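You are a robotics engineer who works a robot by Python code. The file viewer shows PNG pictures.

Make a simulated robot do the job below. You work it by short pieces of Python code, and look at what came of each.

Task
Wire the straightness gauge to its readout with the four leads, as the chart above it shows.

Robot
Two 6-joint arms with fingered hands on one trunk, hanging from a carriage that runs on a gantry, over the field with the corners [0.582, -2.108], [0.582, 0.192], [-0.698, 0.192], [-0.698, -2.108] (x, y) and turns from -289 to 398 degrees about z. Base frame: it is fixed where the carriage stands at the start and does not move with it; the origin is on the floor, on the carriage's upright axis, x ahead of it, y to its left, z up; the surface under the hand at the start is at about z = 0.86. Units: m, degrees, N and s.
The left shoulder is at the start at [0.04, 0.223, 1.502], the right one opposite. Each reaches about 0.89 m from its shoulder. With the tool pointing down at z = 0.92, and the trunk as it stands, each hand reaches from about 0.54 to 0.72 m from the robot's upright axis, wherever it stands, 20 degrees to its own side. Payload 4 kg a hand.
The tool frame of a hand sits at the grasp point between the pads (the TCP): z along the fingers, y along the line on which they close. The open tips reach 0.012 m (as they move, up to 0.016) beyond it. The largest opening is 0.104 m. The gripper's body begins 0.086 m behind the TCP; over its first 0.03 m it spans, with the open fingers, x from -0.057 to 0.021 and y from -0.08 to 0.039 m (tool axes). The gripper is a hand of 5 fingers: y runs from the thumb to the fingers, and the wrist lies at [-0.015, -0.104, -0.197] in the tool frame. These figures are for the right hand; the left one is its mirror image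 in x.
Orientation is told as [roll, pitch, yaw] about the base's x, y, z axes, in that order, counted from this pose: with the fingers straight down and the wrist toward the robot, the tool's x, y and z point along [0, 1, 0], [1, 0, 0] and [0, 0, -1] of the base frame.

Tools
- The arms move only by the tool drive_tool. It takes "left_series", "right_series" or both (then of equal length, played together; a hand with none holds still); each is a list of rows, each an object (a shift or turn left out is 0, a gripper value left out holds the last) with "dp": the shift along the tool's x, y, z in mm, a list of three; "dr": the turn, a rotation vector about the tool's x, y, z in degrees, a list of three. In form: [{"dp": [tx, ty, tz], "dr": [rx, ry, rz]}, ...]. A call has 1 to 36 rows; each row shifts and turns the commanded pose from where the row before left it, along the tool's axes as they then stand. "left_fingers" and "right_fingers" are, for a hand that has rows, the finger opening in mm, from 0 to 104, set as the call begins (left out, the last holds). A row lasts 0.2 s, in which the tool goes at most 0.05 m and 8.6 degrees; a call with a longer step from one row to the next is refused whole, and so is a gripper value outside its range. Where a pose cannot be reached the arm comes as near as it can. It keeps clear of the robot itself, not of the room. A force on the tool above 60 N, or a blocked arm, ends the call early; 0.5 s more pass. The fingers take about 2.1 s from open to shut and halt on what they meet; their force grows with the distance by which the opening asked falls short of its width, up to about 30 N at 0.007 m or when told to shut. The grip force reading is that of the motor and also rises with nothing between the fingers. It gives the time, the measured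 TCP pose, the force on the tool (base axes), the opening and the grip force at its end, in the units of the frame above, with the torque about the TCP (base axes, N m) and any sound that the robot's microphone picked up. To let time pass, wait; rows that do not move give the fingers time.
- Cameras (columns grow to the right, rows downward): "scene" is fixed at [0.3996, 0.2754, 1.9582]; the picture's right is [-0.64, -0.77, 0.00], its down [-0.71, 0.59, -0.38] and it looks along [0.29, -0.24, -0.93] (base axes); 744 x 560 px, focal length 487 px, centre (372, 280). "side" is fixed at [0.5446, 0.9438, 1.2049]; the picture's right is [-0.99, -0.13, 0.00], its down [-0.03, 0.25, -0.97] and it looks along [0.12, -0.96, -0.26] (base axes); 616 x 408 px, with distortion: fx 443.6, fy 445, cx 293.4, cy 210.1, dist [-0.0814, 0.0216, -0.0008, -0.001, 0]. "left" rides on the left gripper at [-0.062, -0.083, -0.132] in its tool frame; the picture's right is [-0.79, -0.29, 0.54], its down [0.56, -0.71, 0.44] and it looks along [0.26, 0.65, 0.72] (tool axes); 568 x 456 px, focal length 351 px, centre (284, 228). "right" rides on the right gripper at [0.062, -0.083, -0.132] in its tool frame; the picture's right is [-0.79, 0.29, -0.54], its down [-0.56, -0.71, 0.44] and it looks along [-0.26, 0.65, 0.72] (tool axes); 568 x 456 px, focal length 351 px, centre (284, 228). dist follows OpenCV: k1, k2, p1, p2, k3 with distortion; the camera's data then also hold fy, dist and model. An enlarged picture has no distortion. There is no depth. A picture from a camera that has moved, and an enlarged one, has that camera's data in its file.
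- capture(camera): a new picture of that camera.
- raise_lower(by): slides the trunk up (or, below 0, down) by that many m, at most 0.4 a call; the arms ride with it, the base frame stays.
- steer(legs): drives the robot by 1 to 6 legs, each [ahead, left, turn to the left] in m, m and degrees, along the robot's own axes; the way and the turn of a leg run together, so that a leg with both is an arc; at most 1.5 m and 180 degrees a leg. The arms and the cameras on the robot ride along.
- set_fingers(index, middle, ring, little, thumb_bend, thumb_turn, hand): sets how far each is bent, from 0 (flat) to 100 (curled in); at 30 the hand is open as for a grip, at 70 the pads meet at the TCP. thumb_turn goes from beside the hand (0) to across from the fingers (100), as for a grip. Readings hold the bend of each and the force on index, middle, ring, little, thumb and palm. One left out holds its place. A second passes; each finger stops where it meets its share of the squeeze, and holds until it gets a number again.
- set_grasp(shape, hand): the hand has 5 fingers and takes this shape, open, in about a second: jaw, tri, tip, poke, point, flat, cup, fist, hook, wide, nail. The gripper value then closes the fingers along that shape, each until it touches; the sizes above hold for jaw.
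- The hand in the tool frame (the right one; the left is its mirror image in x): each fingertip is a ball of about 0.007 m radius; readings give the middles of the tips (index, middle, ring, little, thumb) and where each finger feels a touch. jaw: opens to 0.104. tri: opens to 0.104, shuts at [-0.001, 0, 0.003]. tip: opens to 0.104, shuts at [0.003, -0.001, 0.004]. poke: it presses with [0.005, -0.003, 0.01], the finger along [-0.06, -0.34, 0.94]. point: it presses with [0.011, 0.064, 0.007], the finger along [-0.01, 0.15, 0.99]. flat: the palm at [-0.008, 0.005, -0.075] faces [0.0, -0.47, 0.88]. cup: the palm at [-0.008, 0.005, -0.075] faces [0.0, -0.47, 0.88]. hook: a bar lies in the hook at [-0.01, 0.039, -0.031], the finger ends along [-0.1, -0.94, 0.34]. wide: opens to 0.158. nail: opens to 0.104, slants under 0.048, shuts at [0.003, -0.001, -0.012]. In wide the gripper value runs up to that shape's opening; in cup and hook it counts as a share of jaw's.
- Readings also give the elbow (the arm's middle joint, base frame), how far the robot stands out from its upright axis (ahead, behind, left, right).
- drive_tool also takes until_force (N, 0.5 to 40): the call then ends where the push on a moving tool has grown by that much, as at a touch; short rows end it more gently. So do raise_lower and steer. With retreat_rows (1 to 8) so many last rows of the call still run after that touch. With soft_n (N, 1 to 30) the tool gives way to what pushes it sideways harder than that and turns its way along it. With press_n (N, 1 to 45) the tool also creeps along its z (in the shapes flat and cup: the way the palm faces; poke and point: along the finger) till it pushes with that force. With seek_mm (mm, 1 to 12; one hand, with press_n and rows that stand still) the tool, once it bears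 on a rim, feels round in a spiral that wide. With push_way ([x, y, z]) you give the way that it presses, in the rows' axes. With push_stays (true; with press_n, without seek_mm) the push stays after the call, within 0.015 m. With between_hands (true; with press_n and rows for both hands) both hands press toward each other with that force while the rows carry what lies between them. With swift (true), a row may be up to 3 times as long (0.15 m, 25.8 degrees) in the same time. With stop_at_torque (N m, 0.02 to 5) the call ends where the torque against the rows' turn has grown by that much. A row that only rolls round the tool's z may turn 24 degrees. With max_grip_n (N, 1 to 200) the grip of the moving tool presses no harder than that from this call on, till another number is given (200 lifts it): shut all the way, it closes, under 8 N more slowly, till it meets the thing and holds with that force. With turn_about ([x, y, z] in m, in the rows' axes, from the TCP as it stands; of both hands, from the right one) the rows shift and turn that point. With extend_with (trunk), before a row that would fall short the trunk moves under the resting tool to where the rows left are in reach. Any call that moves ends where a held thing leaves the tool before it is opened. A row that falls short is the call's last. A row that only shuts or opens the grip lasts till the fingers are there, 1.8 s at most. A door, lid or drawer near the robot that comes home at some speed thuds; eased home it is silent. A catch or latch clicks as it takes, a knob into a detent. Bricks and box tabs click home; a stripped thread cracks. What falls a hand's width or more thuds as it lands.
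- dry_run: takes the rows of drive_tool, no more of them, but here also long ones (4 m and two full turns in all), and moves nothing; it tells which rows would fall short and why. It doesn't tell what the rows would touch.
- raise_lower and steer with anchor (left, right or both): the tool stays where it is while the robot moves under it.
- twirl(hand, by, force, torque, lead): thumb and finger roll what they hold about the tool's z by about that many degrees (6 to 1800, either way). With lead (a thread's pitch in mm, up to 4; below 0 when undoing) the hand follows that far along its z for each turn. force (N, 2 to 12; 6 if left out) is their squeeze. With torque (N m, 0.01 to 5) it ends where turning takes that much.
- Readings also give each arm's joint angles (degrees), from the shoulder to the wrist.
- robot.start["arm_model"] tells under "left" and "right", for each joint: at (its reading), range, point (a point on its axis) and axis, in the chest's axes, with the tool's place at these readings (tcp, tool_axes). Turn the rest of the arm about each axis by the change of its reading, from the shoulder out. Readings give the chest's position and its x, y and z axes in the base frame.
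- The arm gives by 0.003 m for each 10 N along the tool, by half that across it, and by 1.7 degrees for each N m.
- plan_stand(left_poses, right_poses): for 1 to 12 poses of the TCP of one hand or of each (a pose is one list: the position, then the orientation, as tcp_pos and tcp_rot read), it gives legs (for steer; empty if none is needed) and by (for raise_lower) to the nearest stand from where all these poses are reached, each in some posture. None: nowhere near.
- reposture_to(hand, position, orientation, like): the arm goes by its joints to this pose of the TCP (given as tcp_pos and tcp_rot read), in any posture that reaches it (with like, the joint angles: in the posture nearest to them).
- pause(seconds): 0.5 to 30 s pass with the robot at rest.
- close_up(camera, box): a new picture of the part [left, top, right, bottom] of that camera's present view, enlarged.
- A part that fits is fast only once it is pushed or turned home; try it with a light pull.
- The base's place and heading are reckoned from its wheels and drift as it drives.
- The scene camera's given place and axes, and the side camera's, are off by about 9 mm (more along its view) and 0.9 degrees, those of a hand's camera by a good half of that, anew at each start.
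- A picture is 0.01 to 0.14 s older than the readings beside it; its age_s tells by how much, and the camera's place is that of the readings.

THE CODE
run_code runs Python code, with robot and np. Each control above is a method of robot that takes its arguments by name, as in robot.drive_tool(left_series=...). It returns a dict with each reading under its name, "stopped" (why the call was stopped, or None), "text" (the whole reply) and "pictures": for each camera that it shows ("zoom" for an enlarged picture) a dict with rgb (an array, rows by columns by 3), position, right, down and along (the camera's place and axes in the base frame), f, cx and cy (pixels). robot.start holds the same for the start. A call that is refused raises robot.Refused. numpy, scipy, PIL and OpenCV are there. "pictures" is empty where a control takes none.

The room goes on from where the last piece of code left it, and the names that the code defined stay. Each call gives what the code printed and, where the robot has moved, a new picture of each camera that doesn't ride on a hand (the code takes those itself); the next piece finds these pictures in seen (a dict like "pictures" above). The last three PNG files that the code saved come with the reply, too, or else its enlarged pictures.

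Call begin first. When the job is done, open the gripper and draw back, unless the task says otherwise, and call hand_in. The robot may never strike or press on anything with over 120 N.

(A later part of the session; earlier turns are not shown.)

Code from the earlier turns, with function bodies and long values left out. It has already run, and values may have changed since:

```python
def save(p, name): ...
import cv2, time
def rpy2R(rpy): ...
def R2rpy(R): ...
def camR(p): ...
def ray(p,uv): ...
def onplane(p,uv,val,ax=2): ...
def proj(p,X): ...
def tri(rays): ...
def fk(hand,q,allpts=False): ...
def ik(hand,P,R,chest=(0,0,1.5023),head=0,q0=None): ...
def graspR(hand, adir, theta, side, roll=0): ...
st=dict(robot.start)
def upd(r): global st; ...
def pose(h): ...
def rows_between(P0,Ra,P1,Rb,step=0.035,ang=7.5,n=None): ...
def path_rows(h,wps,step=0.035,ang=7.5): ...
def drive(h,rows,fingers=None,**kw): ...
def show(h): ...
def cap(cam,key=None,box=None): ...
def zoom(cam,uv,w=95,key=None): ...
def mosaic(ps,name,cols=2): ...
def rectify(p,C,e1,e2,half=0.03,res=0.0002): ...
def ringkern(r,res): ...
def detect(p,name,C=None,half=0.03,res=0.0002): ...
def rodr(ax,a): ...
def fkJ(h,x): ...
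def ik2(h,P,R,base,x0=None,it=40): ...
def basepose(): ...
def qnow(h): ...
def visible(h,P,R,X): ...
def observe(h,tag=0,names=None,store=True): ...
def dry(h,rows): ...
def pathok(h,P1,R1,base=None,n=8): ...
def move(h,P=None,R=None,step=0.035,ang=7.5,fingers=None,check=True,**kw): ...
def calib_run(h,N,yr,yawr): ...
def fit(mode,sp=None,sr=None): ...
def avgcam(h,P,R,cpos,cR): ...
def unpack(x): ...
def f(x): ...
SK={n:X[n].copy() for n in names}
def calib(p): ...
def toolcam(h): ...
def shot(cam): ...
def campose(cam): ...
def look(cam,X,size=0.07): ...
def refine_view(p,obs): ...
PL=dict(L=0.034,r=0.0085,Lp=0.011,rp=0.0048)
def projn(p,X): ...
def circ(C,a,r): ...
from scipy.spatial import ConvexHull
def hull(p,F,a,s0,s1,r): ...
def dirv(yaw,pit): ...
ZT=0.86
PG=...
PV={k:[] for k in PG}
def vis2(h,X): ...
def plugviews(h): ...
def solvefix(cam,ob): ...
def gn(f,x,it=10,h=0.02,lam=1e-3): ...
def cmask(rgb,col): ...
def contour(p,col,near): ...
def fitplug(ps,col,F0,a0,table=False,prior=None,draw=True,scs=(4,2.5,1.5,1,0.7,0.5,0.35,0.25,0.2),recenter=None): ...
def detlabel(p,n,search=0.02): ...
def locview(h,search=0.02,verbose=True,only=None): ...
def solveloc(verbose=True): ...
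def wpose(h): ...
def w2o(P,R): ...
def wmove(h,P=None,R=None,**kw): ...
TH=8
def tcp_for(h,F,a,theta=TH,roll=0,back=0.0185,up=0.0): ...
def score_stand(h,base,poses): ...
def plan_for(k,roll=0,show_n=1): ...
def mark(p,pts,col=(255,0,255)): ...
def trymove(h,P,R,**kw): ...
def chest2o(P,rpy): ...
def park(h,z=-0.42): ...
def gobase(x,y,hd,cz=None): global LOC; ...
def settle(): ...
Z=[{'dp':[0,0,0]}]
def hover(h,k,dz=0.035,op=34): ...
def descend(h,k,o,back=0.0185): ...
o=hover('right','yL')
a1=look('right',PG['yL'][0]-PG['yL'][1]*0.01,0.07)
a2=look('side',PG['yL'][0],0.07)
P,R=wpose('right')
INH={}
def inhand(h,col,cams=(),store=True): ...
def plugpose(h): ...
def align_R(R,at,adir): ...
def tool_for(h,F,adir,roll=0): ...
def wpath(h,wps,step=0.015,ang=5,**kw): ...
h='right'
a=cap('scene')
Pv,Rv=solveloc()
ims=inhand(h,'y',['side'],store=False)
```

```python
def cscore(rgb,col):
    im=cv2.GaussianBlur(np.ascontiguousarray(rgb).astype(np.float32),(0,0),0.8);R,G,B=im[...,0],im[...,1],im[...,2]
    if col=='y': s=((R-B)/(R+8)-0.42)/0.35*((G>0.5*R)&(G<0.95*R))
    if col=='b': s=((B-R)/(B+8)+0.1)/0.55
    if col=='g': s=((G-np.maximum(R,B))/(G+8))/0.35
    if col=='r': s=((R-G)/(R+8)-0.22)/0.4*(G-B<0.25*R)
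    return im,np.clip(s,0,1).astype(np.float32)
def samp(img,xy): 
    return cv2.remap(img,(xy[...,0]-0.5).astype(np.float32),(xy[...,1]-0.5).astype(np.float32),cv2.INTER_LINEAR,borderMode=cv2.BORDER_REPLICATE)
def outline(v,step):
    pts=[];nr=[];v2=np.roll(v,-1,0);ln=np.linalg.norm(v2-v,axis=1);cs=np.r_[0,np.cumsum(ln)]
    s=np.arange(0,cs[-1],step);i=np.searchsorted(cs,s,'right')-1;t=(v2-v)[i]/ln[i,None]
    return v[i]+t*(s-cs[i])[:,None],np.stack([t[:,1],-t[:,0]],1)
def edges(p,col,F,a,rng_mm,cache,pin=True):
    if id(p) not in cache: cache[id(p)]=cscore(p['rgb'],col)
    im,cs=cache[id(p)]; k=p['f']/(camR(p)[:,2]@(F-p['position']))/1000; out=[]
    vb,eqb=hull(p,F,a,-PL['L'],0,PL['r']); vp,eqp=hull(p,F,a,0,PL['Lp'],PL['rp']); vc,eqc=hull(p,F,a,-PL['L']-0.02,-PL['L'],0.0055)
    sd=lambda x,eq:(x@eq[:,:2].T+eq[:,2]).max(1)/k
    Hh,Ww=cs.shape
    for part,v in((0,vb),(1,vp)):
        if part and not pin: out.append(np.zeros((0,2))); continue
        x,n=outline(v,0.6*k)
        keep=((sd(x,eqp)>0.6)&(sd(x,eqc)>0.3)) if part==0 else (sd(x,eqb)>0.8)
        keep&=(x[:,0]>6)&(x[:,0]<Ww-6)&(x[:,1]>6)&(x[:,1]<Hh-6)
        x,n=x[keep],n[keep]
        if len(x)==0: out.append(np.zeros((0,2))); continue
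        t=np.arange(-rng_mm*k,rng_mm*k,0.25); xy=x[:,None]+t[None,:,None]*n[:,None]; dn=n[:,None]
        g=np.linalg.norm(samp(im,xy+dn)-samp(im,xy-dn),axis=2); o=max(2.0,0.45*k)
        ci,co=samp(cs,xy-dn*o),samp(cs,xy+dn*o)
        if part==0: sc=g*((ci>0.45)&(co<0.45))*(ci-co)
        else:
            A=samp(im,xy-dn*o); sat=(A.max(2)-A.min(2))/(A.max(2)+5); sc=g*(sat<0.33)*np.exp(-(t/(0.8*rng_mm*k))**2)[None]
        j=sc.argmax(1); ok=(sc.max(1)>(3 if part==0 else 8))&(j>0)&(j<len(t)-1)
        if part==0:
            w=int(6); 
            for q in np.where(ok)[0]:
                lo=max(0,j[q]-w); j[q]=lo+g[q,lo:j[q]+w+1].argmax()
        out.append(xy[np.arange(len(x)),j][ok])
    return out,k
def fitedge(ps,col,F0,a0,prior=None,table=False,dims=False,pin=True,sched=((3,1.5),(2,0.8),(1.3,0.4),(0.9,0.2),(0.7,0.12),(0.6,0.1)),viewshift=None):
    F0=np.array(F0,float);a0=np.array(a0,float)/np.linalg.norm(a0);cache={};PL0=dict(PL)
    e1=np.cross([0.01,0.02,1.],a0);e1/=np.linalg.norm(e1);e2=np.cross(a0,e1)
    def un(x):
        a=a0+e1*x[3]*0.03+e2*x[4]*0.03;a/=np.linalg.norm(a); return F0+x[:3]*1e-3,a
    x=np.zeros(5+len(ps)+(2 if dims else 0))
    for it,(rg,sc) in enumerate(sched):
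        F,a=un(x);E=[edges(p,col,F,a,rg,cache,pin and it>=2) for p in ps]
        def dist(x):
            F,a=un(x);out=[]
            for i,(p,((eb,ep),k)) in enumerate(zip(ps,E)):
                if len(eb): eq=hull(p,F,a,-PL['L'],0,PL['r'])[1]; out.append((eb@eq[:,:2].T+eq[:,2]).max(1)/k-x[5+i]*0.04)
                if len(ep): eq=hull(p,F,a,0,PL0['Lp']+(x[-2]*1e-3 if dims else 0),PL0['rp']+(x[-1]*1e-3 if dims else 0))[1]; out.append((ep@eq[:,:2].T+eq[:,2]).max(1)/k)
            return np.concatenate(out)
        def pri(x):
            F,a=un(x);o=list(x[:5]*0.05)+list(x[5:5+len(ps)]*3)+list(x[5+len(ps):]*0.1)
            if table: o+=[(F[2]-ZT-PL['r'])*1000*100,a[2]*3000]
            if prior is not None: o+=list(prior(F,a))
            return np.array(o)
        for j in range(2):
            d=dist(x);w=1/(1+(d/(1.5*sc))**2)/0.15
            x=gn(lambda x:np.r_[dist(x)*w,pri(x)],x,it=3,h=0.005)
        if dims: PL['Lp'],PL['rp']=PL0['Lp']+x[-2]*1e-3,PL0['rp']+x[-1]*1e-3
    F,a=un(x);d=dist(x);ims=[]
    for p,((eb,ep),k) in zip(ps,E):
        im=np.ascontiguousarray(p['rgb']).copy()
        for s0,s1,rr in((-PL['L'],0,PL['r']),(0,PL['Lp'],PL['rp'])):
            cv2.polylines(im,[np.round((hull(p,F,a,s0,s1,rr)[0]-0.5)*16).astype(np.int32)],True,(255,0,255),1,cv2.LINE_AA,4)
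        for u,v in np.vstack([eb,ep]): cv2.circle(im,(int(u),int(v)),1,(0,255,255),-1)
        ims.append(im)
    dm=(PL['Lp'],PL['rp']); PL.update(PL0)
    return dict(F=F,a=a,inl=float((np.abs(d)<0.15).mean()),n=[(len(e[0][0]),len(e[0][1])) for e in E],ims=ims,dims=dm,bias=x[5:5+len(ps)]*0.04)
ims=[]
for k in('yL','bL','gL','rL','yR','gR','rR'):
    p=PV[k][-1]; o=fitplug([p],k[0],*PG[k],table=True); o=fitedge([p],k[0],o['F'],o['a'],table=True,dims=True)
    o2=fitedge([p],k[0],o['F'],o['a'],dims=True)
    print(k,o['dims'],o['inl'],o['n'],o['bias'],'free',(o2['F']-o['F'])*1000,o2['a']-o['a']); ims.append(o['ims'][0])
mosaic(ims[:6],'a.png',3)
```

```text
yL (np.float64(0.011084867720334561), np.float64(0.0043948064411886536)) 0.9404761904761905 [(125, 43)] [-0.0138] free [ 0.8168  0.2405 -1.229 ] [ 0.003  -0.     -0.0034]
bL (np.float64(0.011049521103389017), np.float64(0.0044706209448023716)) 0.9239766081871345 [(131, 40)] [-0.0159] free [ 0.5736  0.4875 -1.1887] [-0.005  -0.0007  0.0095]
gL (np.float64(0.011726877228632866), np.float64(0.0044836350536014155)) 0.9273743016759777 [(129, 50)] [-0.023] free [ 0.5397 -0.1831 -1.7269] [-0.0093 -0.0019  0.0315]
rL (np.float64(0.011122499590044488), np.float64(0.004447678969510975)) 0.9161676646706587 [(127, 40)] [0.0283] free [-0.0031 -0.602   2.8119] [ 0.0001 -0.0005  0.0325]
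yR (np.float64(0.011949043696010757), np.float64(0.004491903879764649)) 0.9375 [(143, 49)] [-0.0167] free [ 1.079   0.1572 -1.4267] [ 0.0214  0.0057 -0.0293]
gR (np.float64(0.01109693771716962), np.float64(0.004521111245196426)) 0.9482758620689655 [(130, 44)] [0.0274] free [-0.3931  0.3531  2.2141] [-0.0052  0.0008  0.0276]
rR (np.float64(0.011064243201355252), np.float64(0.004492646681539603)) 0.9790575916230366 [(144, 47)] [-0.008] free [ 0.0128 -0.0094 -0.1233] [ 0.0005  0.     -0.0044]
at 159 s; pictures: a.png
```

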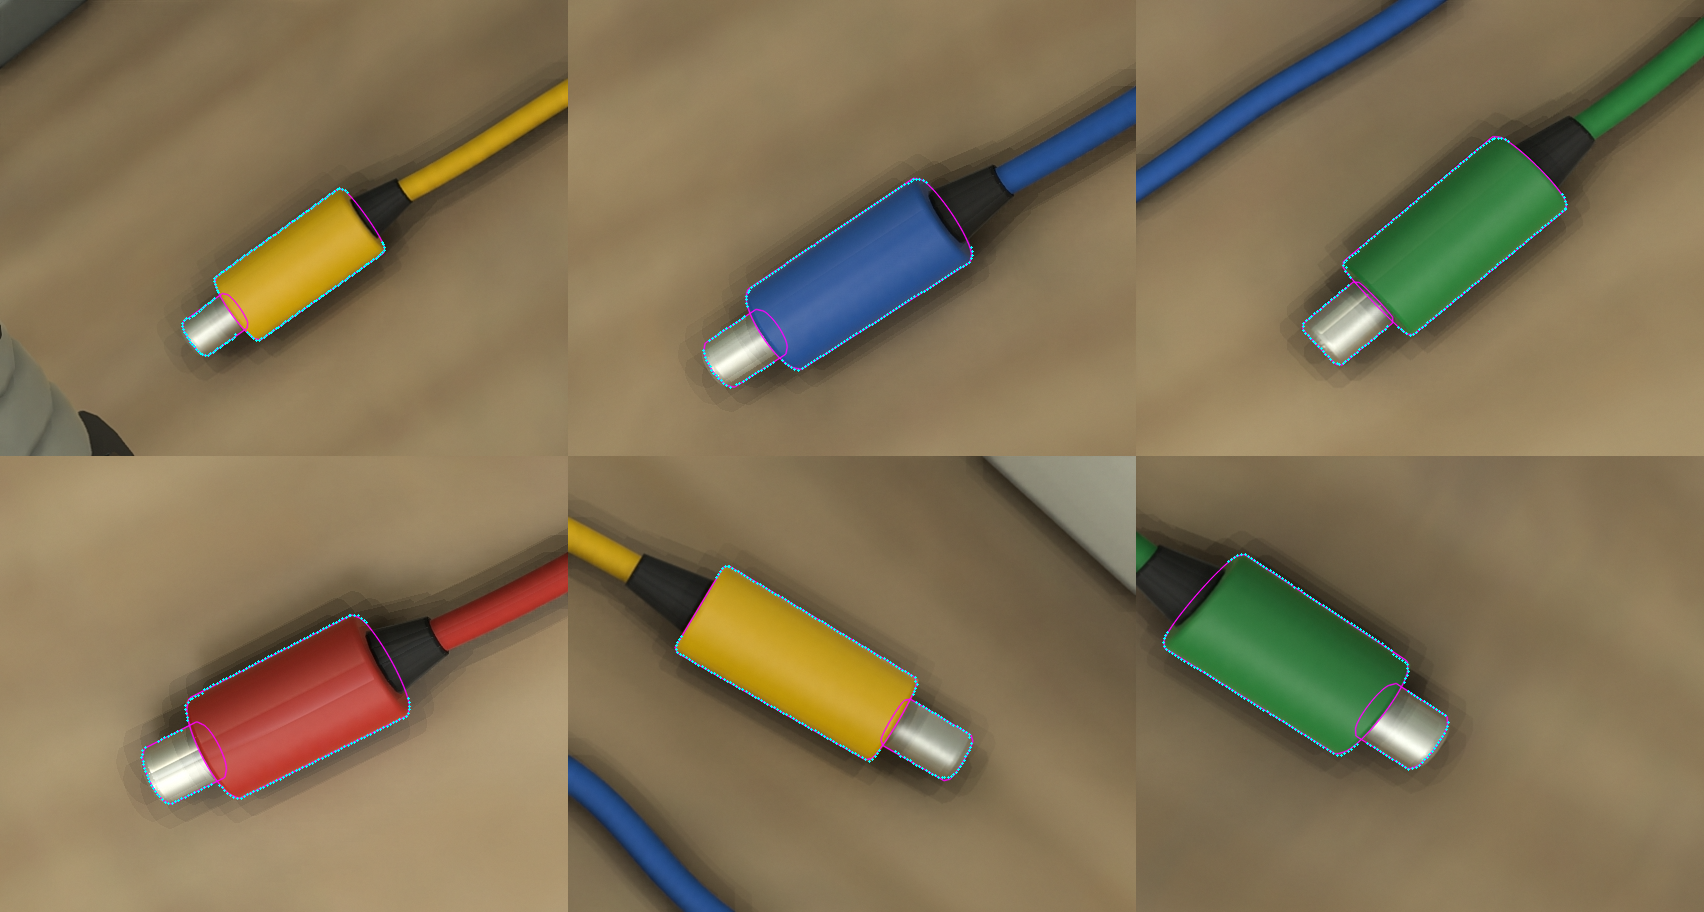

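```python
PL.update(Lp=0.012,rp=0.0045)
def hull(p,F,a,s0,s1,r):
    b=0.0005; bf,br=(0.0014,0.001) if s0==0 else (b,b)
    pts=projn(p,np.vstack([circ(F+a*s0,a,r-b),circ(F+a*(s0+b),a,r),circ(F+a*(s1-bf),a,r),circ(F+a*s1,a,r-br)])); h=ConvexHull(pts); return pts[h.vertices],h.equations
def inhand(h,col,cams=(),store=True,PR=None):
    P,R=PR or wpose(h); F,a=P+R@INH[h][0],R@INH[h][1]
    p=look(h,F-a*0.008,0.06)
    t,Rc=toolcam(h); p['position']=P+R@t; p['right'],p['down'],p['along']=(R@Rc).T
    tips=np.array(st[h+'_fingertips']); ymid=((tips[0,1]+tips[1,1])/2+tips[4,1])/2
    def prior(F,a):
        f,at=R.T@(F-P),R.T@a; c=f-at*f[0]/at[0]; return [(c[1]-ymid)/0.0005]
    o=fitedge([p],col,F,a,prior=prior)
    print('own',R.T@(o['F']-P)*1000,R.T@o['a'],round(o['inl'],2),o['n']); ims=o['ims']
    if cams:
        ps=[p]+[look(c,o['F']-o['a']*0.008,0.06) for c in cams]
        o=fitedge(ps,col,o['F'],o['a']); print('multi',R.T@(o['F']-P)*1000,R.T@o['a'],round(o['inl'],2),o['n']); ims=o['ims']
    print('  world F',o['F'],'a',o['a'],'tip',o['F']+o['a']*PL['Lp'])
    if store: INH[h]=(R.T@(o['F']-P),R.T@o['a'])
    return ims
ims=inhand('right','y',['side'],PR=(Pv,Rv))
mosaic(ims,'a.png',2)
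```

```text
own [12.3765  5.3009 18.8215] [0.6497 0.3408 0.6796] 0.51 [(75, 11)]
multi [13.1193  4.2747 17.2508] [0.6869 0.3198 0.6526] 0.54 [(77, 12), (6, 0)]
  world F [0.747  0.1103 0.8998] a [ 0.8197 -0.1596 -0.5501] tip [0.7569 0.1083 0.8932]
at 159 s; pictures: a.png
```

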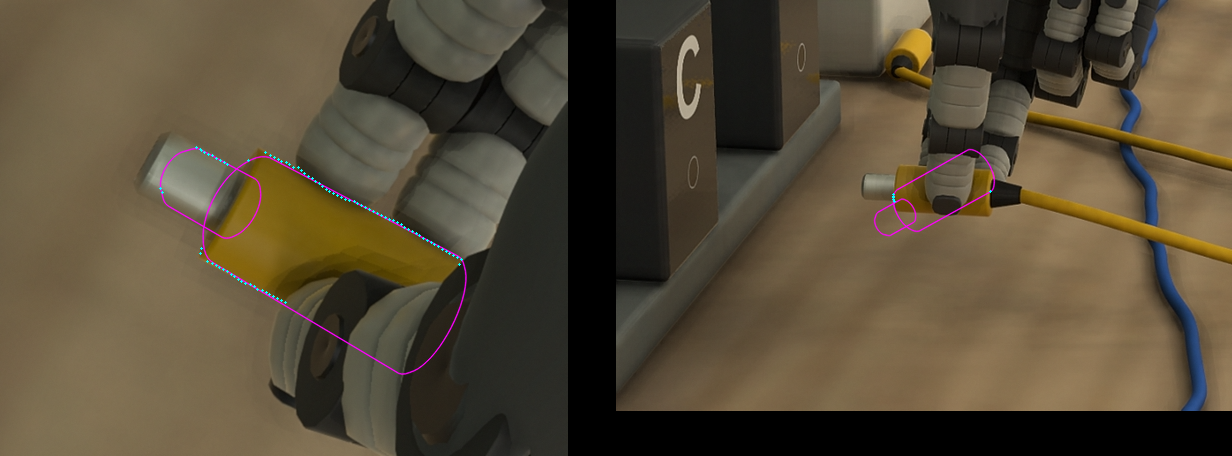

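```python
def inhand(h,col,cams=(),store=True,PR=None,sa=0.03):
    P,R=PR or wpose(h); F,a=P+R@INH[h][0],R@INH[h][1]; a=a/np.linalg.norm(a); F0,a0=F.copy(),a.copy()
    p=look(h,F-a*0.008,0.06)
    t,Rc=toolcam(h); p['position']=P+R@t; p['right'],p['down'],p['along']=(R@Rc).T
    def prior(F,a): return list((a-a0)/sa*2)+list((F-F0)/0.002*2)
    ps=[p]+[look(c,F-a*0.008,0.06) if isinstance(c,str) else c for c in cams]
    o=fitedge(ps,col,F,a,prior=prior); F0,a0=o['F'],o['a']; o=fitedge(ps,col,F0,a0,prior=prior,sched=((1.5,0.6),(1.3,0.4),(1.3,0.3),(0.9,0.2),(0.7,0.12),(0.6,0.1)))
    print('tool',R.T@(o['F']-P)*1000,R.T@o['a'],round(o['inl'],2),o['n'],o['bias'])
    print('  world F',o['F'],'a',o['a'],'tip',o['F']+o['a']*PL['Lp'])
    if store: INH[h]=(R.T@(o['F']-P),R.T@o['a'])
    return o
INH['right']=(np.array([0.0168,0.0013,0.0108]),np.array([0.975,0.08,0.21]))
o=inhand('right','y',['side'],PR=(Pv,Rv))
mosaic(o['ims'],'a.png',2)
```

```text
tool [17.4438  0.0465  9.8693] [0.9814 0.0421 0.1872] 0.58 [(79, 28), (82, 27)] [-0.0068 -0.0036]
  world F [0.7495 0.1132 0.9085] a [0.9992 0.0394 0.0054] tip [0.7615 0.1137 0.9085]
at 159 s; pictures: a.png
```

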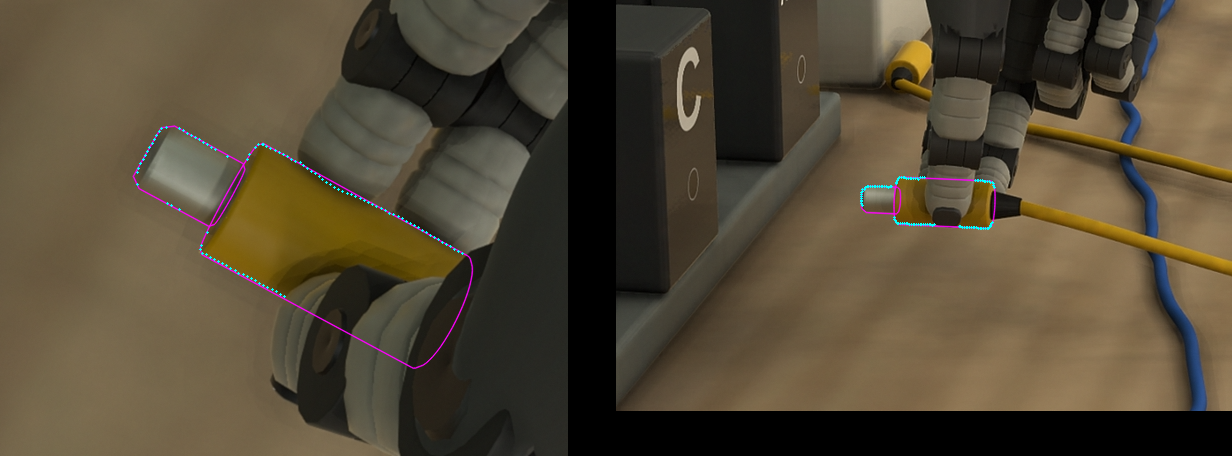

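```python
def servo(h,PR,F,adir=(1,0,0),step=0.008,**kw):
    P,R=PR; R1=align_R(R,INH[h][1],adir); P1=np.array(F)-R1@INH[h][0]
    rows=rows_between(P,R,P1,R1,step,3)
    r=drive(h,rows,**kw); return P1,R1
def shift(h,d,n=1,**kw):
    R=wpose(h)[1]; return drive(h,[{'dp':[float(v) for v in R.T@np.array(d)/n*1000]}]*n,**kw)
h='right'; n='C'
PRc=servo(h,(Pv,Rv),SK[n]-[0.016,0,0],until_force=4); settle(); show(h); print('cmd-odo',(PRc[0]-wpose(h)[0])*1000)
o=inhand(h,'y',['side'],PR=PRc,store=False)
print('tip err',(o['F']+o['a']*0.012-SK[n])*1000)
p=look('side',SK[n],0.06); d,_=detect(p,n,half=0.01); print(None if d is None else (d['X']-SK[n])*1000)
mosaic(o['ims']+[cap('right')],'a.png',3)
```

```text
right pos [0.7858, 0.1117, 0.9164] rot [11.3, 10.2, -87.6] F [-0.2, 0.3, -0.3] open 0.0095 ff [8.8, 8.4, 0.1, 0.0, 17.2, 0.1] q [3.0, 33.3, 0.0, 64.8, 8.7, -84.4, 141.7]
cmd-odo [ 0.9676 -1.3952 -0.1349]
tool [16.7631 -0.0569  9.3554] [0.9832 0.0461 0.1766] 0.68 [(77, 43), (81, 41)] [-0.0029 -0.0052]
  world F [0.8049 0.112  0.9105] a [ 0.9999 -0.0059  0.0098] tip [0.8169 0.112  0.9106]
tip err [-4.7694 -0.0666  0.502 ]
None
at 163 s; pictures: scene, side, a.png
```

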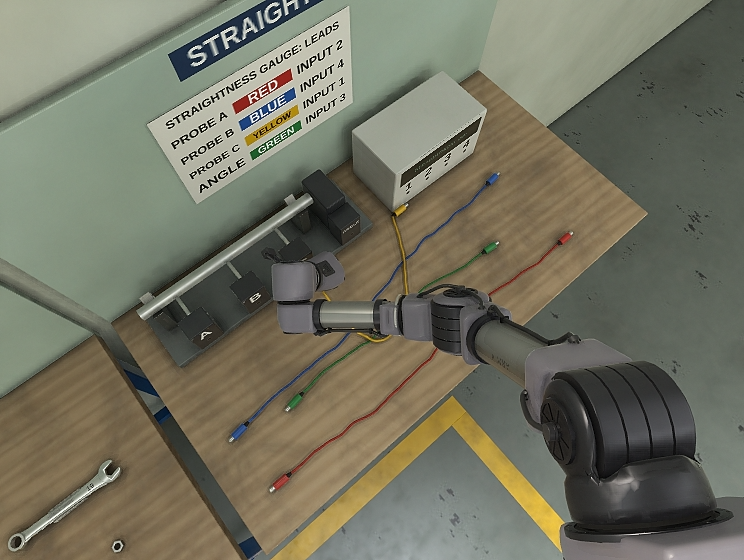

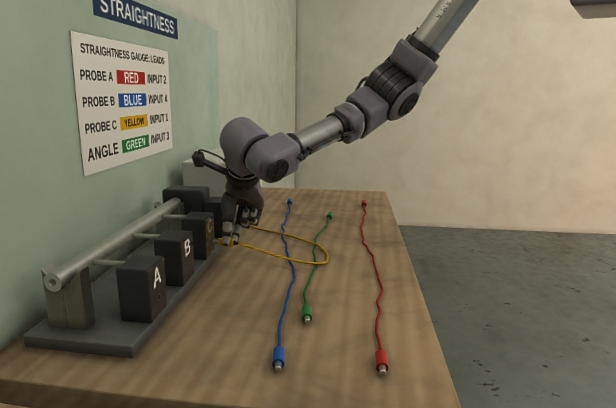

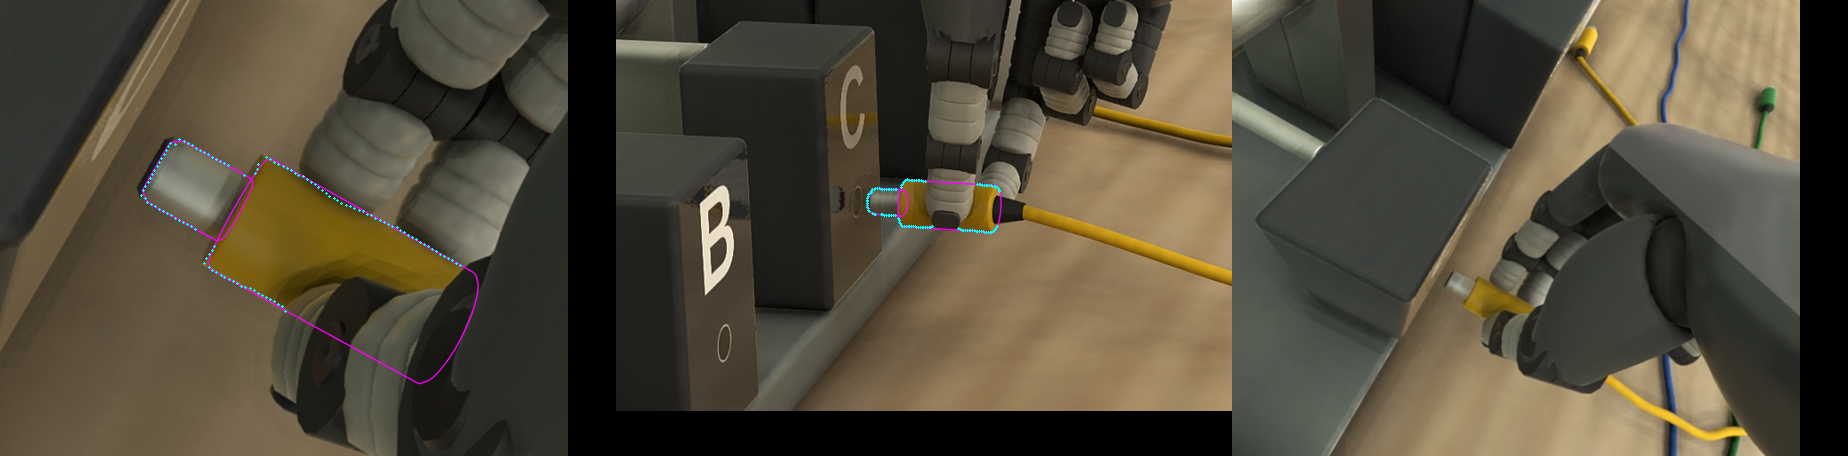

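```python
def brief(r):
    print(' | '.join(l for l in r['text'].split('\n') if not l.startswith(('left_','right_','trunk','robot x','stands','chest'))))
r=shift(h,[0.018,0,0],18,until_force=6); brief(r); show(h)
p=look('side',SK[n],0.06); mosaic([p,look(h,plugpose(h)[0],0.07)],'a.png')
print(plugpose(h))
```

```text
STOPPED: stopped in row 8 (right hand): the held thing left the tool; the commanded pose is now the measured one
clock: 164.6 | right joints allow a turn about the tool's z of: [50.0, -100.0] | stopped in row 8 (right hand): the held thing left the tool; the commanded pose is now the measured one
right pos [0.7923, 0.1114, 0.9163] rot [11.3, 10.2, -87.6] F [-1.4, -0.4, 0.2] open 0.0002 ff [0.1, 0.0, 0.1, 0.0, 0.0, 0.0] q [4.4, 33.4, 0.0, 62.6, 8.5, -83.6, 140.9]
(array([0.8112, 0.1131, 0.9101]), array([ 1.    , -0.0018,  0.0011]))
at 165 s; pictures: scene, side, a.png
```

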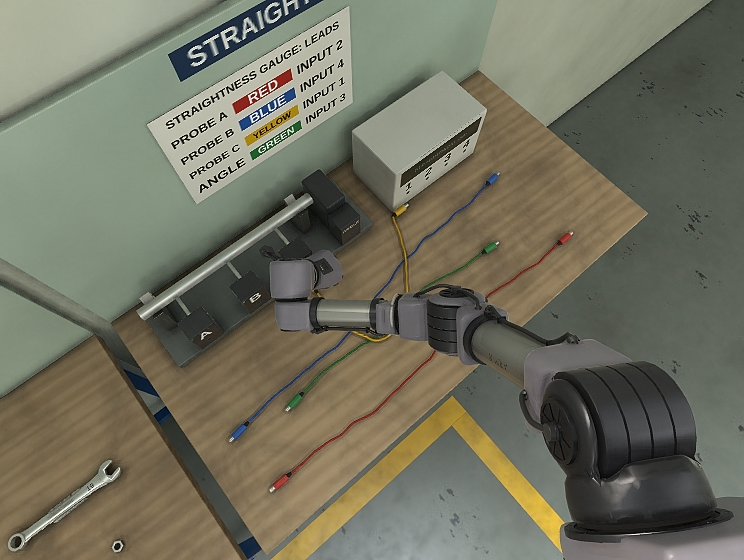

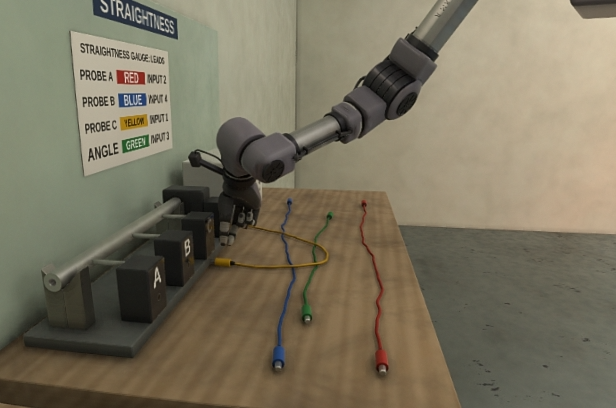

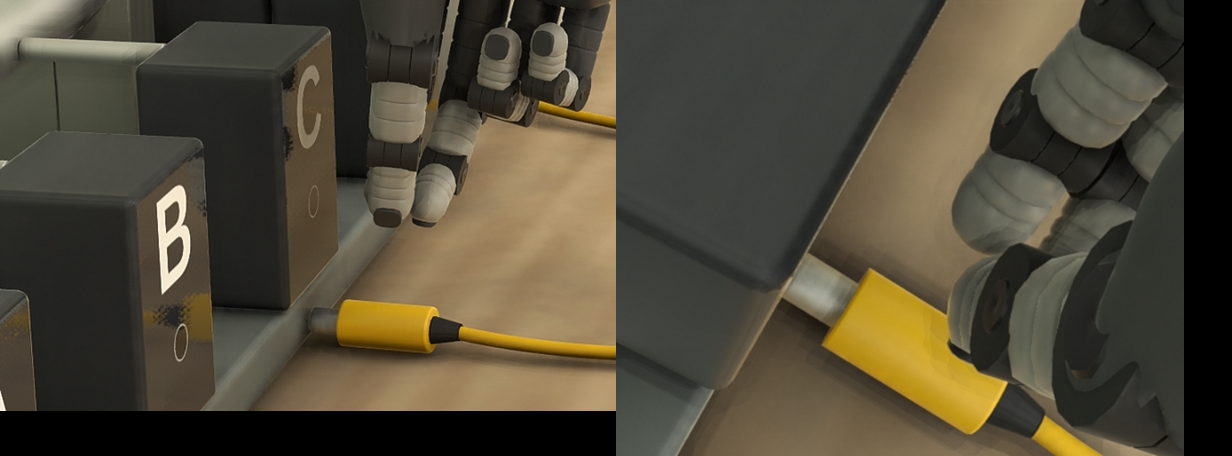

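```python
shift(h,[-0.01,0,0.01],2,fingers=30); settle()
p=look(h,[0.785,0.112,0.868],0.09); p2=look('side',[0.785,0.112,0.868],0.08)
o=fitplug([p],'y',[0.80,0.112,0.868],[1,0,0],table=True); o=fitedge([p,p2],'y',o['F'],o['a'])
print(o['F'],o['a'],o['inl']); mosaic(o['ims'],'a.png'); print(st['right_fingertips'])
PG['yL']=(o['F'],o['a'])
```

```text
[0.8108 0.1165 0.8678] [ 0.9979 -0.0649  0.0009] 0.7870967741935484
[[0.0072, 0.022, 0.0042], [-0.01, 0.0225, 0.0038], [-0.0261, -0.0064, -0.0557], [-0.042, -0.0089, -0.0621], [-0.0003, -0.0219, 0.0028]]
at 166 s; pictures: scene, side, a.png
```

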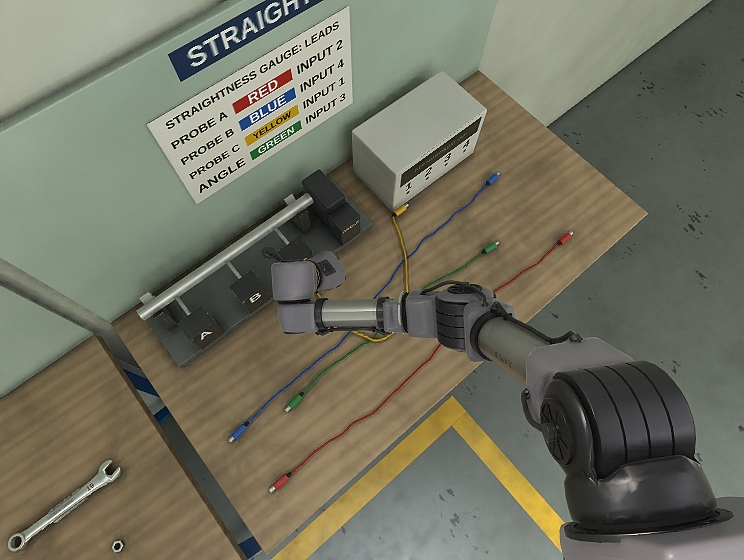

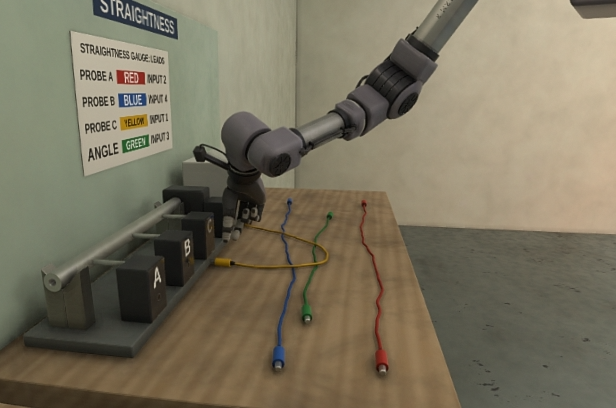

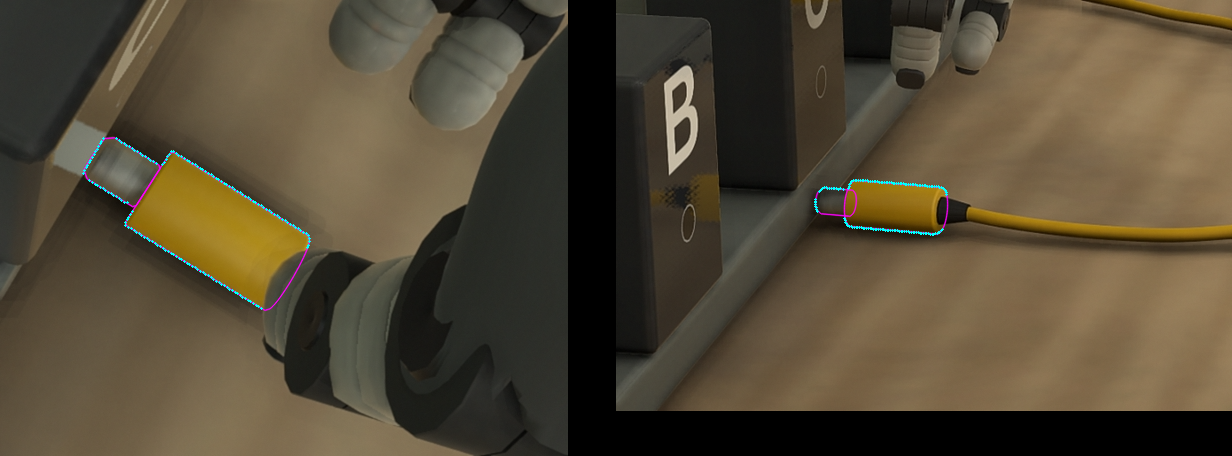

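```python
TH=1
def grasp(h,k,theta=1,back=0.0185,roll=-3,grip=15,press=4):
    F,a=PG[k]; a=a*[1,1,0]; a/=np.linalg.norm(a); s=1 if h=='right' else -1
    P,R=tcp_for(h,F,a,theta=theta,roll=roll*s,back=back)
    r=wmove(h,P+[0,0,0.022],R,step=0.012,until_force=4)
    if r['stopped']: return
    r=wmove(h,P+[0,0,0.007],R,step=0.006,until_force=3)
    if r['stopped']: return
    e=P-wpose(h)[0]; e[:2]*=0.5; e[2]-=0.003
    r=shift(h,e,10,until_force=2.5)
    print('target',P,'at',wpose(h)[0]); show(h)
    r=drive(h,Z*3,press_n=press); show(h); print(st[h+'_fingertips'])
    r=drive(h,Z*3,fingers=0,max_grip_n=grip,press_n=press); show(h); print(st[h+'_fingertips'],st[h+'_grasp_force'])
    P,R=wpose(h); INH[h]=(R.T@(F-P)*[1,0,1],R.T@a); print('INH',INH[h])
grasp(h,'yL')
mosaic([look(h,PG['yL'][0]-[0.01,0,0],0.07),look('side',PG['yL'][0],0.07)],'a.png')
```

```text
Traceback (most recent call last):
  File "code38", line 16, in <module>
    grasp(h,'yL')
    ~~~~~^^^^^^^^
  File "code38", line 6, in grasp
    r=wmove(h,P+[0,0,0.022],R,step=0.012,until_force=4)
  File "code24", line 50, in wmove
    def wmove(h,P=None,R=None,**kw): return move(h,*w2o(P,R),**kw)
                                            ~~~~^^^^^^^^^^^^^^^^^^
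  File "code13", line 14, in move
    if not ok: raise RuntimeError('dry run: '+t)
               ^^^^^^^^^^^^^^^^^^^^^^^^^^^^^^^^^
RuntimeError: dry run: right hand would fall short: row 3 (row 3: the arm is stretched; short by 0.003 m and 1.0 degrees; the last pose is in reach with the trunk moved by -0.1 m; with extend_with the robot looks for a place from which the rows are in reach)
right fingertips at the last pose, as now bent (base frame): [[0.796, 0.096, 0.891], [0.779, 0.097, 0.891], [0.764, 0.13, 0.949], [0.749, 0.133, 0.955], [0.792, 0.14, 0.89]]
at 166 s; pictures: scene, side
```

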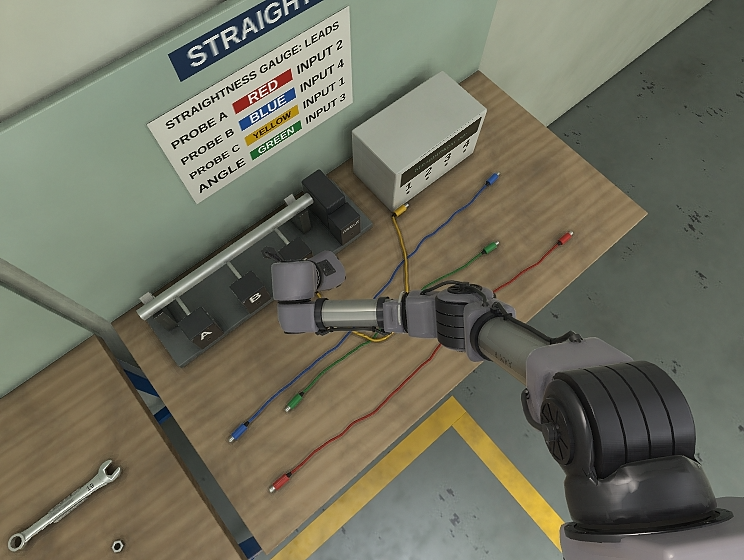

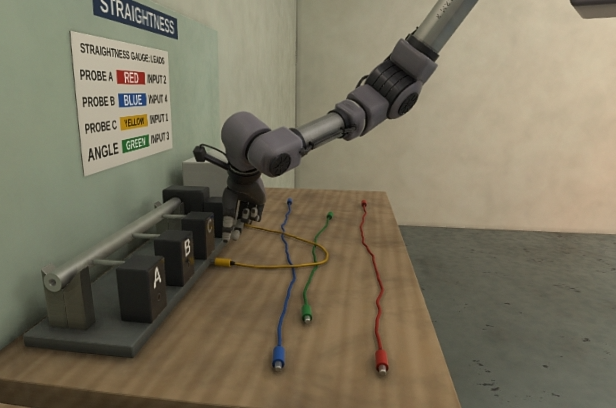

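```python
F,a=PG['yL']
for b in [basepose(),(0.0712,0.1732,1.45,58.1),(0.0712,0.1732,1.42,58.1),(0.13,0.1732,1.47,58.1),(0.16,0.1732,1.47,55)]:
    for P,R in [tcp_for(h,F,a,1,-3),tcp_for(h,SK['C'],[1,0,0],1,5),tcp_for(h,SK['C']-[0.08,0,0],[1,0,0],1,5)]:
        x,mg,pp=ik2(h,P,R,b,qnow(h)); print(np.round(b,2),x.round(0),round(mg,1),pp[2].round(2))
show(h)
```

```text
[ 0.07  0.17  1.5  58.1 ] [ 39.  25.   2. -10. -71. 135.] -35.1 [0.49 0.14 1.23]
[ 0.07  0.17  1.5  58.1 ] [ 21.  31.  39.   5. -85. 129.] 23.8 [0.5  0.11 1.24]
[ 0.07  0.17  1.5  58.1 ] [  2.  30.  70.  10. -98. 140.] 17.1 [0.45 0.03 1.21]
[ 0.07  0.17  1.45 58.1 ] [ 28.  28.  30.  -5. -88. 133.] 14.7 [0.51 0.15 1.2 ]
[ 0.07  0.17  1.45 58.1 ] [ 14.  36.  57.  10. -97. 131.] 17.9 [0.5  0.07 1.19]
[ 0.07  0.17  1.45 58.1 ] [  -2.   36.   82.   16. -106.  142.] 8.5 [ 0.46 -0.    1.17]
[ 0.07  0.17  1.42 58.1 ] [ 22.  30.  44.  -1. -98. 133.] 17.3 [0.5  0.12 1.16]
[ 0.07  0.17  1.42 58.1 ] [  12.   38.   65.   14. -103.  132.] 12.3 [0.51 0.05 1.16]
[ 0.07  0.17  1.42 58.1 ] [  -4.   39.   88.   21. -111.  145.] 4.2 [ 0.47 -0.02  1.15]
[ 0.13  0.17  1.47 58.1 ] [ 13.  26.  52.  -1. -97. 139.] 17.6 [0.52 0.1  1.17]
[ 0.13  0.17  1.47 58.1 ] [   3.   34.   72.   13. -101.  138.] 13.8 [0.53 0.03 1.19]
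[ 0.13  0.17  1.47 58.1 ] [ -10.   31.   91.   13. -108.  147.] 7.3 [ 0.48 -0.02  1.17]
[ 0.16  0.17  1.47 55.  ] [  11.   21.   57.   -5. -101.  139.] 14.3 [0.52 0.08 1.16]
[ 0.16  0.17  1.47 55.  ] [   3.   29.   76.    7. -104.  138.] 10.7 [0.53 0.02 1.17]
[ 0.16  0.17  1.47 55.  ] [  -8.   25.   93.    5. -110.  144.] 4.6 [ 0.47 -0.02  1.16]
right pos [0.7844, 0.1109, 0.9257] rot [11.3, 10.2, -87.7] F [-0.1, 0.1, -0.3] open 0.0287 ff [0.0, 0.0, 0.1, 0.1, 0.0, 0.0] q [1.4, 34.2, 0.0, 68.3, 9.8, -86.6, 142.5]
at 166 s; pictures: none, as the robot has not moved
```

```python
shift(h,[-0.015,0,0.01],2)
r=upd(robot.raise_lower(by=-0.06,anchor='right')); brief(r); show(h)
grasp(h,'yL')
mosaic([look(h,PG['yL'][0]-[0.01,0,0],0.07),look('side',PG['yL'][0],0.07)],'a.png')
```

```text
clock: 168.5
right pos [0.7678, 0.1118, 0.9349] rot [11.3, 10.2, -87.6] F [0.2, 0.3, -0.2] open 0.0287 ff [0.0, 0.0, 0.0, 0.0, 0.0, 0.1] q [-6.9, 42.3, 0.0, 87.7, 19.1, -98.2, 149.0]
STOPPED: stopped in row 7 (right hand): the force on the tool changed by as much as was asked; the commanded pose now lies on the row's line, as far along as the tool got
target [0.7923 0.1179 0.8713] at [0.7911 0.1175 0.8733]
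right pos [0.7912, 0.1177, 0.8733] rot [1.1, -3.5, -93.4] F [0.2, -0.9, 0.6] open 0.0312 ff [0.0, 0.1, 0.0, 0.0, 0.4, 0.0] q [25.1, 28.4, 0.0, 36.0, -4.0, -92.6, 133.2]
right pos [0.7928, 0.1192, 0.8731] rot [1.2, -3.1, -93.5] F [-1.3, 0.0, 6.4] open 0.0285 ff [0.0, 0.0, 0.0, 0.1, 6.3, 0.1] q [25.4, 28.4, 0.0, 35.6, -4.0, -92.2, 133.1]
[[0.0072, 0.022, 0.0042], [-0.01, 0.0225, 0.0038], [-0.0261, -0.0064, -0.0557], [-0.042, -0.0089, -0.0621], [-0.0013, -0.0224, 0.0031]]
right pos [0.7924, 0.1183, 0.8728] rot [1.2, -3.3, -93.5] F [-0.3, 1.2, 6.0] open 0.0104 ff [8.2, 6.1, 0.1, 0.0, 16.6, 0.1] q [25.4, 28.4, 0.0, 35.3, -4.1, -92.1, 133.2]
[[0.0058, 0.0106, 0.0041], [-0.0104, 0.0124, 0.0026], [-0.0271, -0.0067, -0.064], [-0.0424, -0.0092, -0.0681], [-0.001, -0.0141, 0.0031]] 15.1
INH (array([0.0185, 0.    , 0.0054]), array([0.9998, 0.0032, 0.0211]))
at 177 s; pictures: scene, side, a.png
```

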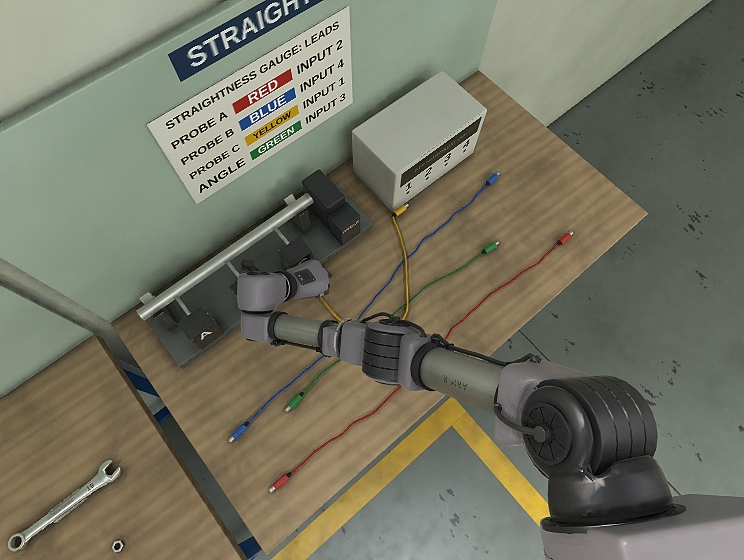

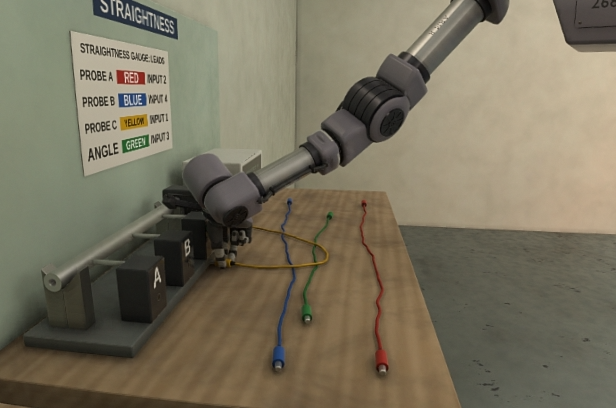

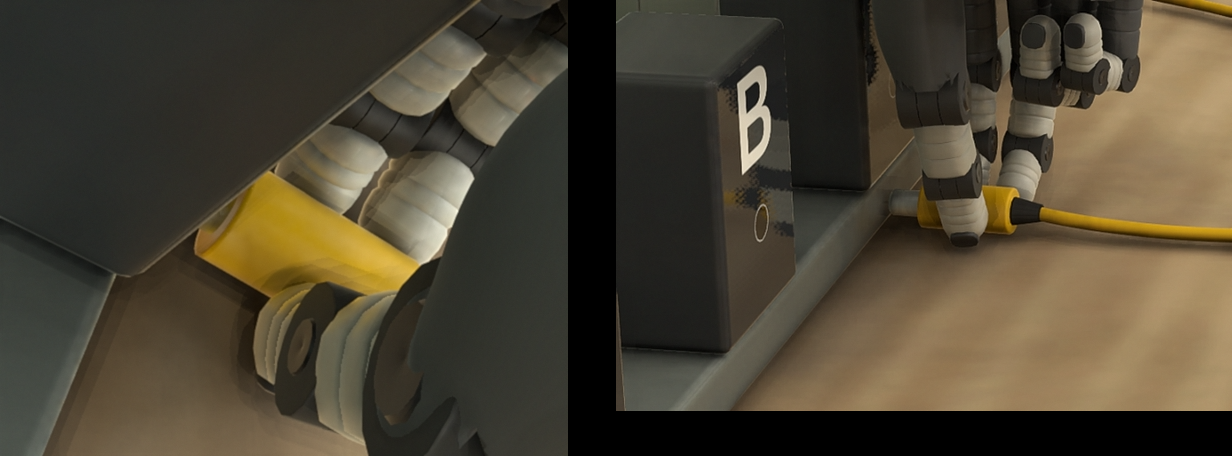

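```python
r=shift(h,[-0.002,0,0.004],2); show(h); print(st[h+'_fingertips'])
p1=look('side',PG['yL'][0],0.07)
r=shift(h,[0.008,0,0],12,until_force=7); brief(r); show(h); print(st[h+'_fingertips'])
p2=look('side',PG['yL'][0],0.07)
r=shift(h,[-0.008,0,0],3); show(h); print(st[h+'_fingertips'])
mosaic([p1,p2,look('side',PG['yL'][0],0.07)],'a.png',3)
```

```text
right pos [0.7886, 0.117, 0.8754] rot [1.3, -3.6, -93.6] F [-0.7, 1.1, -0.3] open 0.01 ff [7.9, 6.3, 0.0, 0.1, 13.9, 0.0] q [23.8, 28.6, 0.0, 38.5, -3.5, -93.9, 133.4]
[[0.0058, 0.0106, 0.0041], [-0.0104, 0.0124, 0.0026], [-0.0269, -0.0042, -0.0663], [-0.0426, -0.0067, -0.07], [-0.001, -0.0141, 0.0031]]
clock: 180.4 | right joints allow a turn about the tool's z of: [0.0, -140.0]
right pos [0.7945, 0.1174, 0.8739] rot [1.0, -3.5, -93.5] F [-5.6, 0.4, 0.3] open 0.0098 ff [8.1, 5.9, 0.0, 0.0, 13.2, 0.1] q [26.6, 28.6, 0.0, 33.6, -4.4, -91.6, 132.6]
[[0.0058, 0.0106, 0.0041], [-0.0104, 0.0124, 0.0026], [-0.0269, -0.0042, -0.0663], [-0.0426, -0.0067, -0.07], [-0.001, -0.0141, 0.0031]]
right pos [0.7886, 0.1165, 0.8749] rot [1.1, -3.4, -93.4] F [0.1, 1.2, -0.9] open 0.0097 ff [7.9, 5.4, 0.0, 0.1, 13.0, 0.0] q [23.8, 28.6, 0.0, 38.4, -3.4, -93.8, 133.4]
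[[0.0058, 0.0106, 0.0041], [-0.0101, 0.0105, 0.0031], [-0.0269, -0.0042, -0.0663], [-0.0426, -0.0067, -0.07], [-0.0001, -0.0136, 0.0028]]
at 181 s; pictures: scene, side, a.png
```

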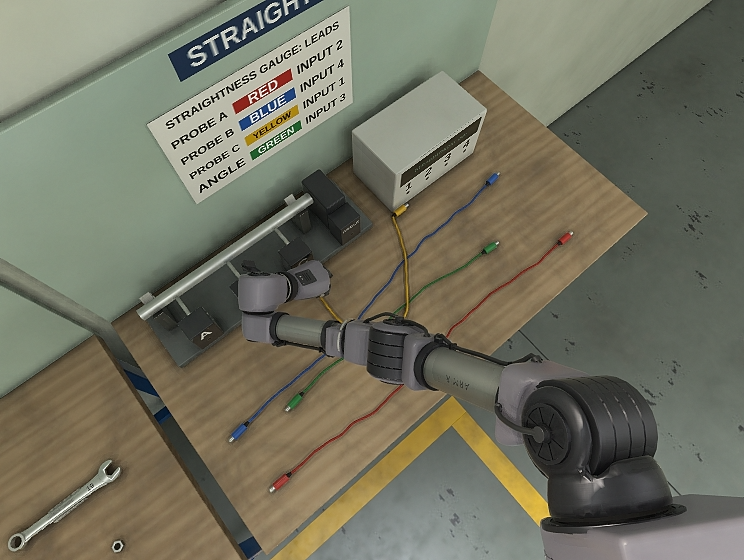

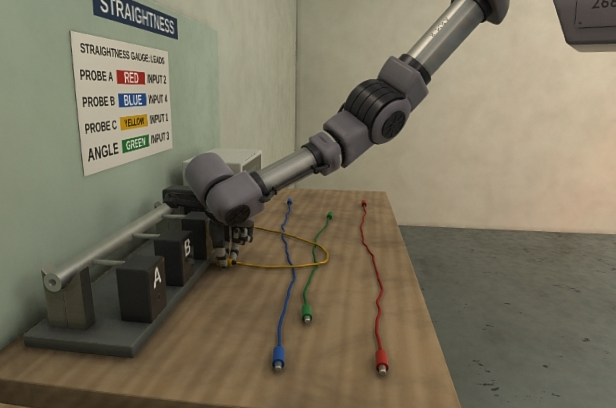

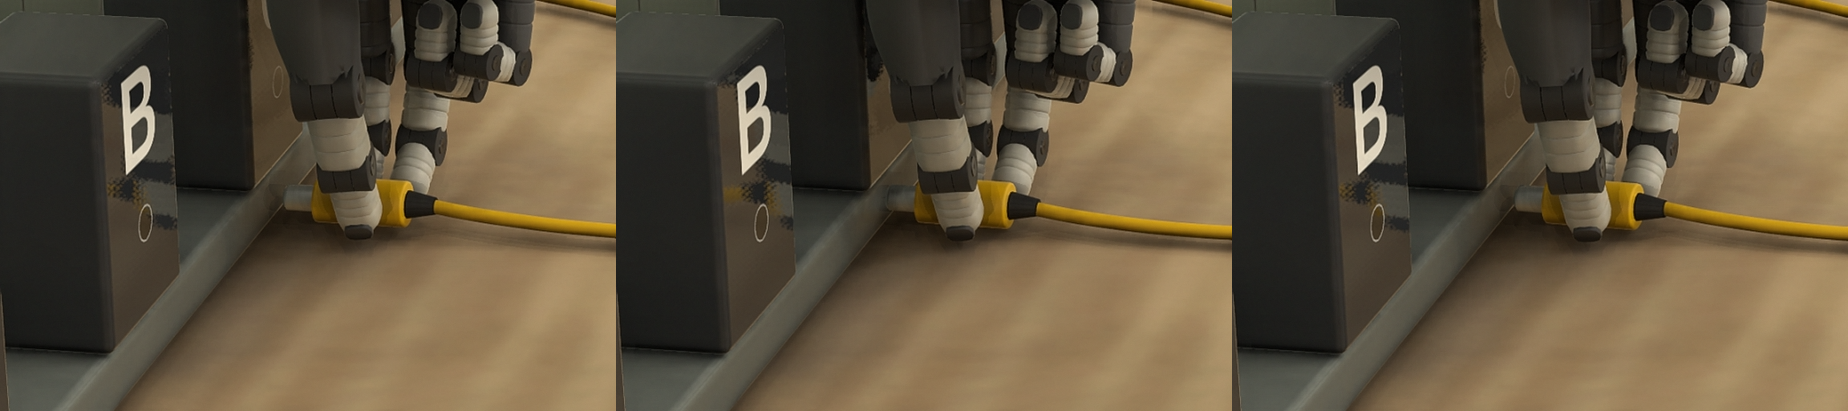

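```python
USED=set()
def line_up(h,n,col,cams,roll=5,off=0.075):
    wpath(h,[tool_for(h,SK[n]-[off,0,0],[1,0,0],roll)],step=0.015); settle(); show(h)
    ob=locview(h,search=0.01); PR=solveloc() if ob else wpose(h); print('vis-odo',(PR[0]-wpose(h)[0])*1000)
    o=inhand(h,col,cams,PR=PR); return PR,o
def approach(h,n,col,cams,PR,gap=0.004):
    PRc=servo(h,PR,SK[n]-[0.012+gap,0,0],until_force=4); show(h); print('cmd-odo',(PRc[0]-wpose(h)[0])*1000)
    o=inhand(h,col,cams,PR=PRc,store=False); e=(o['F']+o['a']*0.012-SK[n]); print('tip err',e*1000); return o,e
shift(h,[-0.01,0,0.02],2)
PR,o=line_up(h,'C','y',['side'])
o2,e=approach(h,'C','y',['side'],PR)
mosaic(o['ims']+o2['ims'],'a.png')
```

```text
right pos [0.7259, 0.109, 0.9166] rot [1.2, 5.1, -90.2] F [-0.4, 0.0, -0.6] open 0.01 ff [8.1, 5.3, 0.0, 0.0, 13.5, 0.0] q [-2.8, 37.3, 0.0, 83.9, 18.1, -107.6, 143.2]
loc right {'Cl': [-1.1, -1.3], 'C': [-1.6, -2.7]}
base err mm [0.0709 0.3722] deg -0.037138905688853134 res 0.68 last view [ 0.43  0.24 -0.15]
vis-odo [ 0.7141  0.4927 -0.4391]
tool [18.8989 -1.4245  5.8822] [0.9992 0.0149 0.037 ] 0.67 [(84, 12), (79, 27)] [-0.0108 -0.0055]
  world F [0.7457 0.1113 0.9108] a [ 0.9997 -0.0176 -0.0176] tip [0.7577 0.1111 0.9106]
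right pos [0.7883, 0.1127, 0.9156] rot [2.1, 5.0, -89.2] F [0.5, -0.1, 0.2] open 0.0101 ff [8.2, 5.6, 0.0, 0.1, 13.6, 0.1] q [8.7, 36.7, 0.0, 66.7, 12.5, -100.9, 133.9]
cmd-odo [-1.776  -2.7558 -0.5241]
tool [20.3624 -1.6277  5.5758] [0.9997 0.0063 0.0246] 0.67 [(71, 5), (75, 34)] [-0.0088 -0.0078]
  world F [0.8071 0.1122 0.9104] a [0.9999 0.0075 0.0131] tip [0.8191 0.1123 0.9106]
tip err [-2.5535  0.2817  0.5362]
at 187 s; pictures: scene, side, a.png
```

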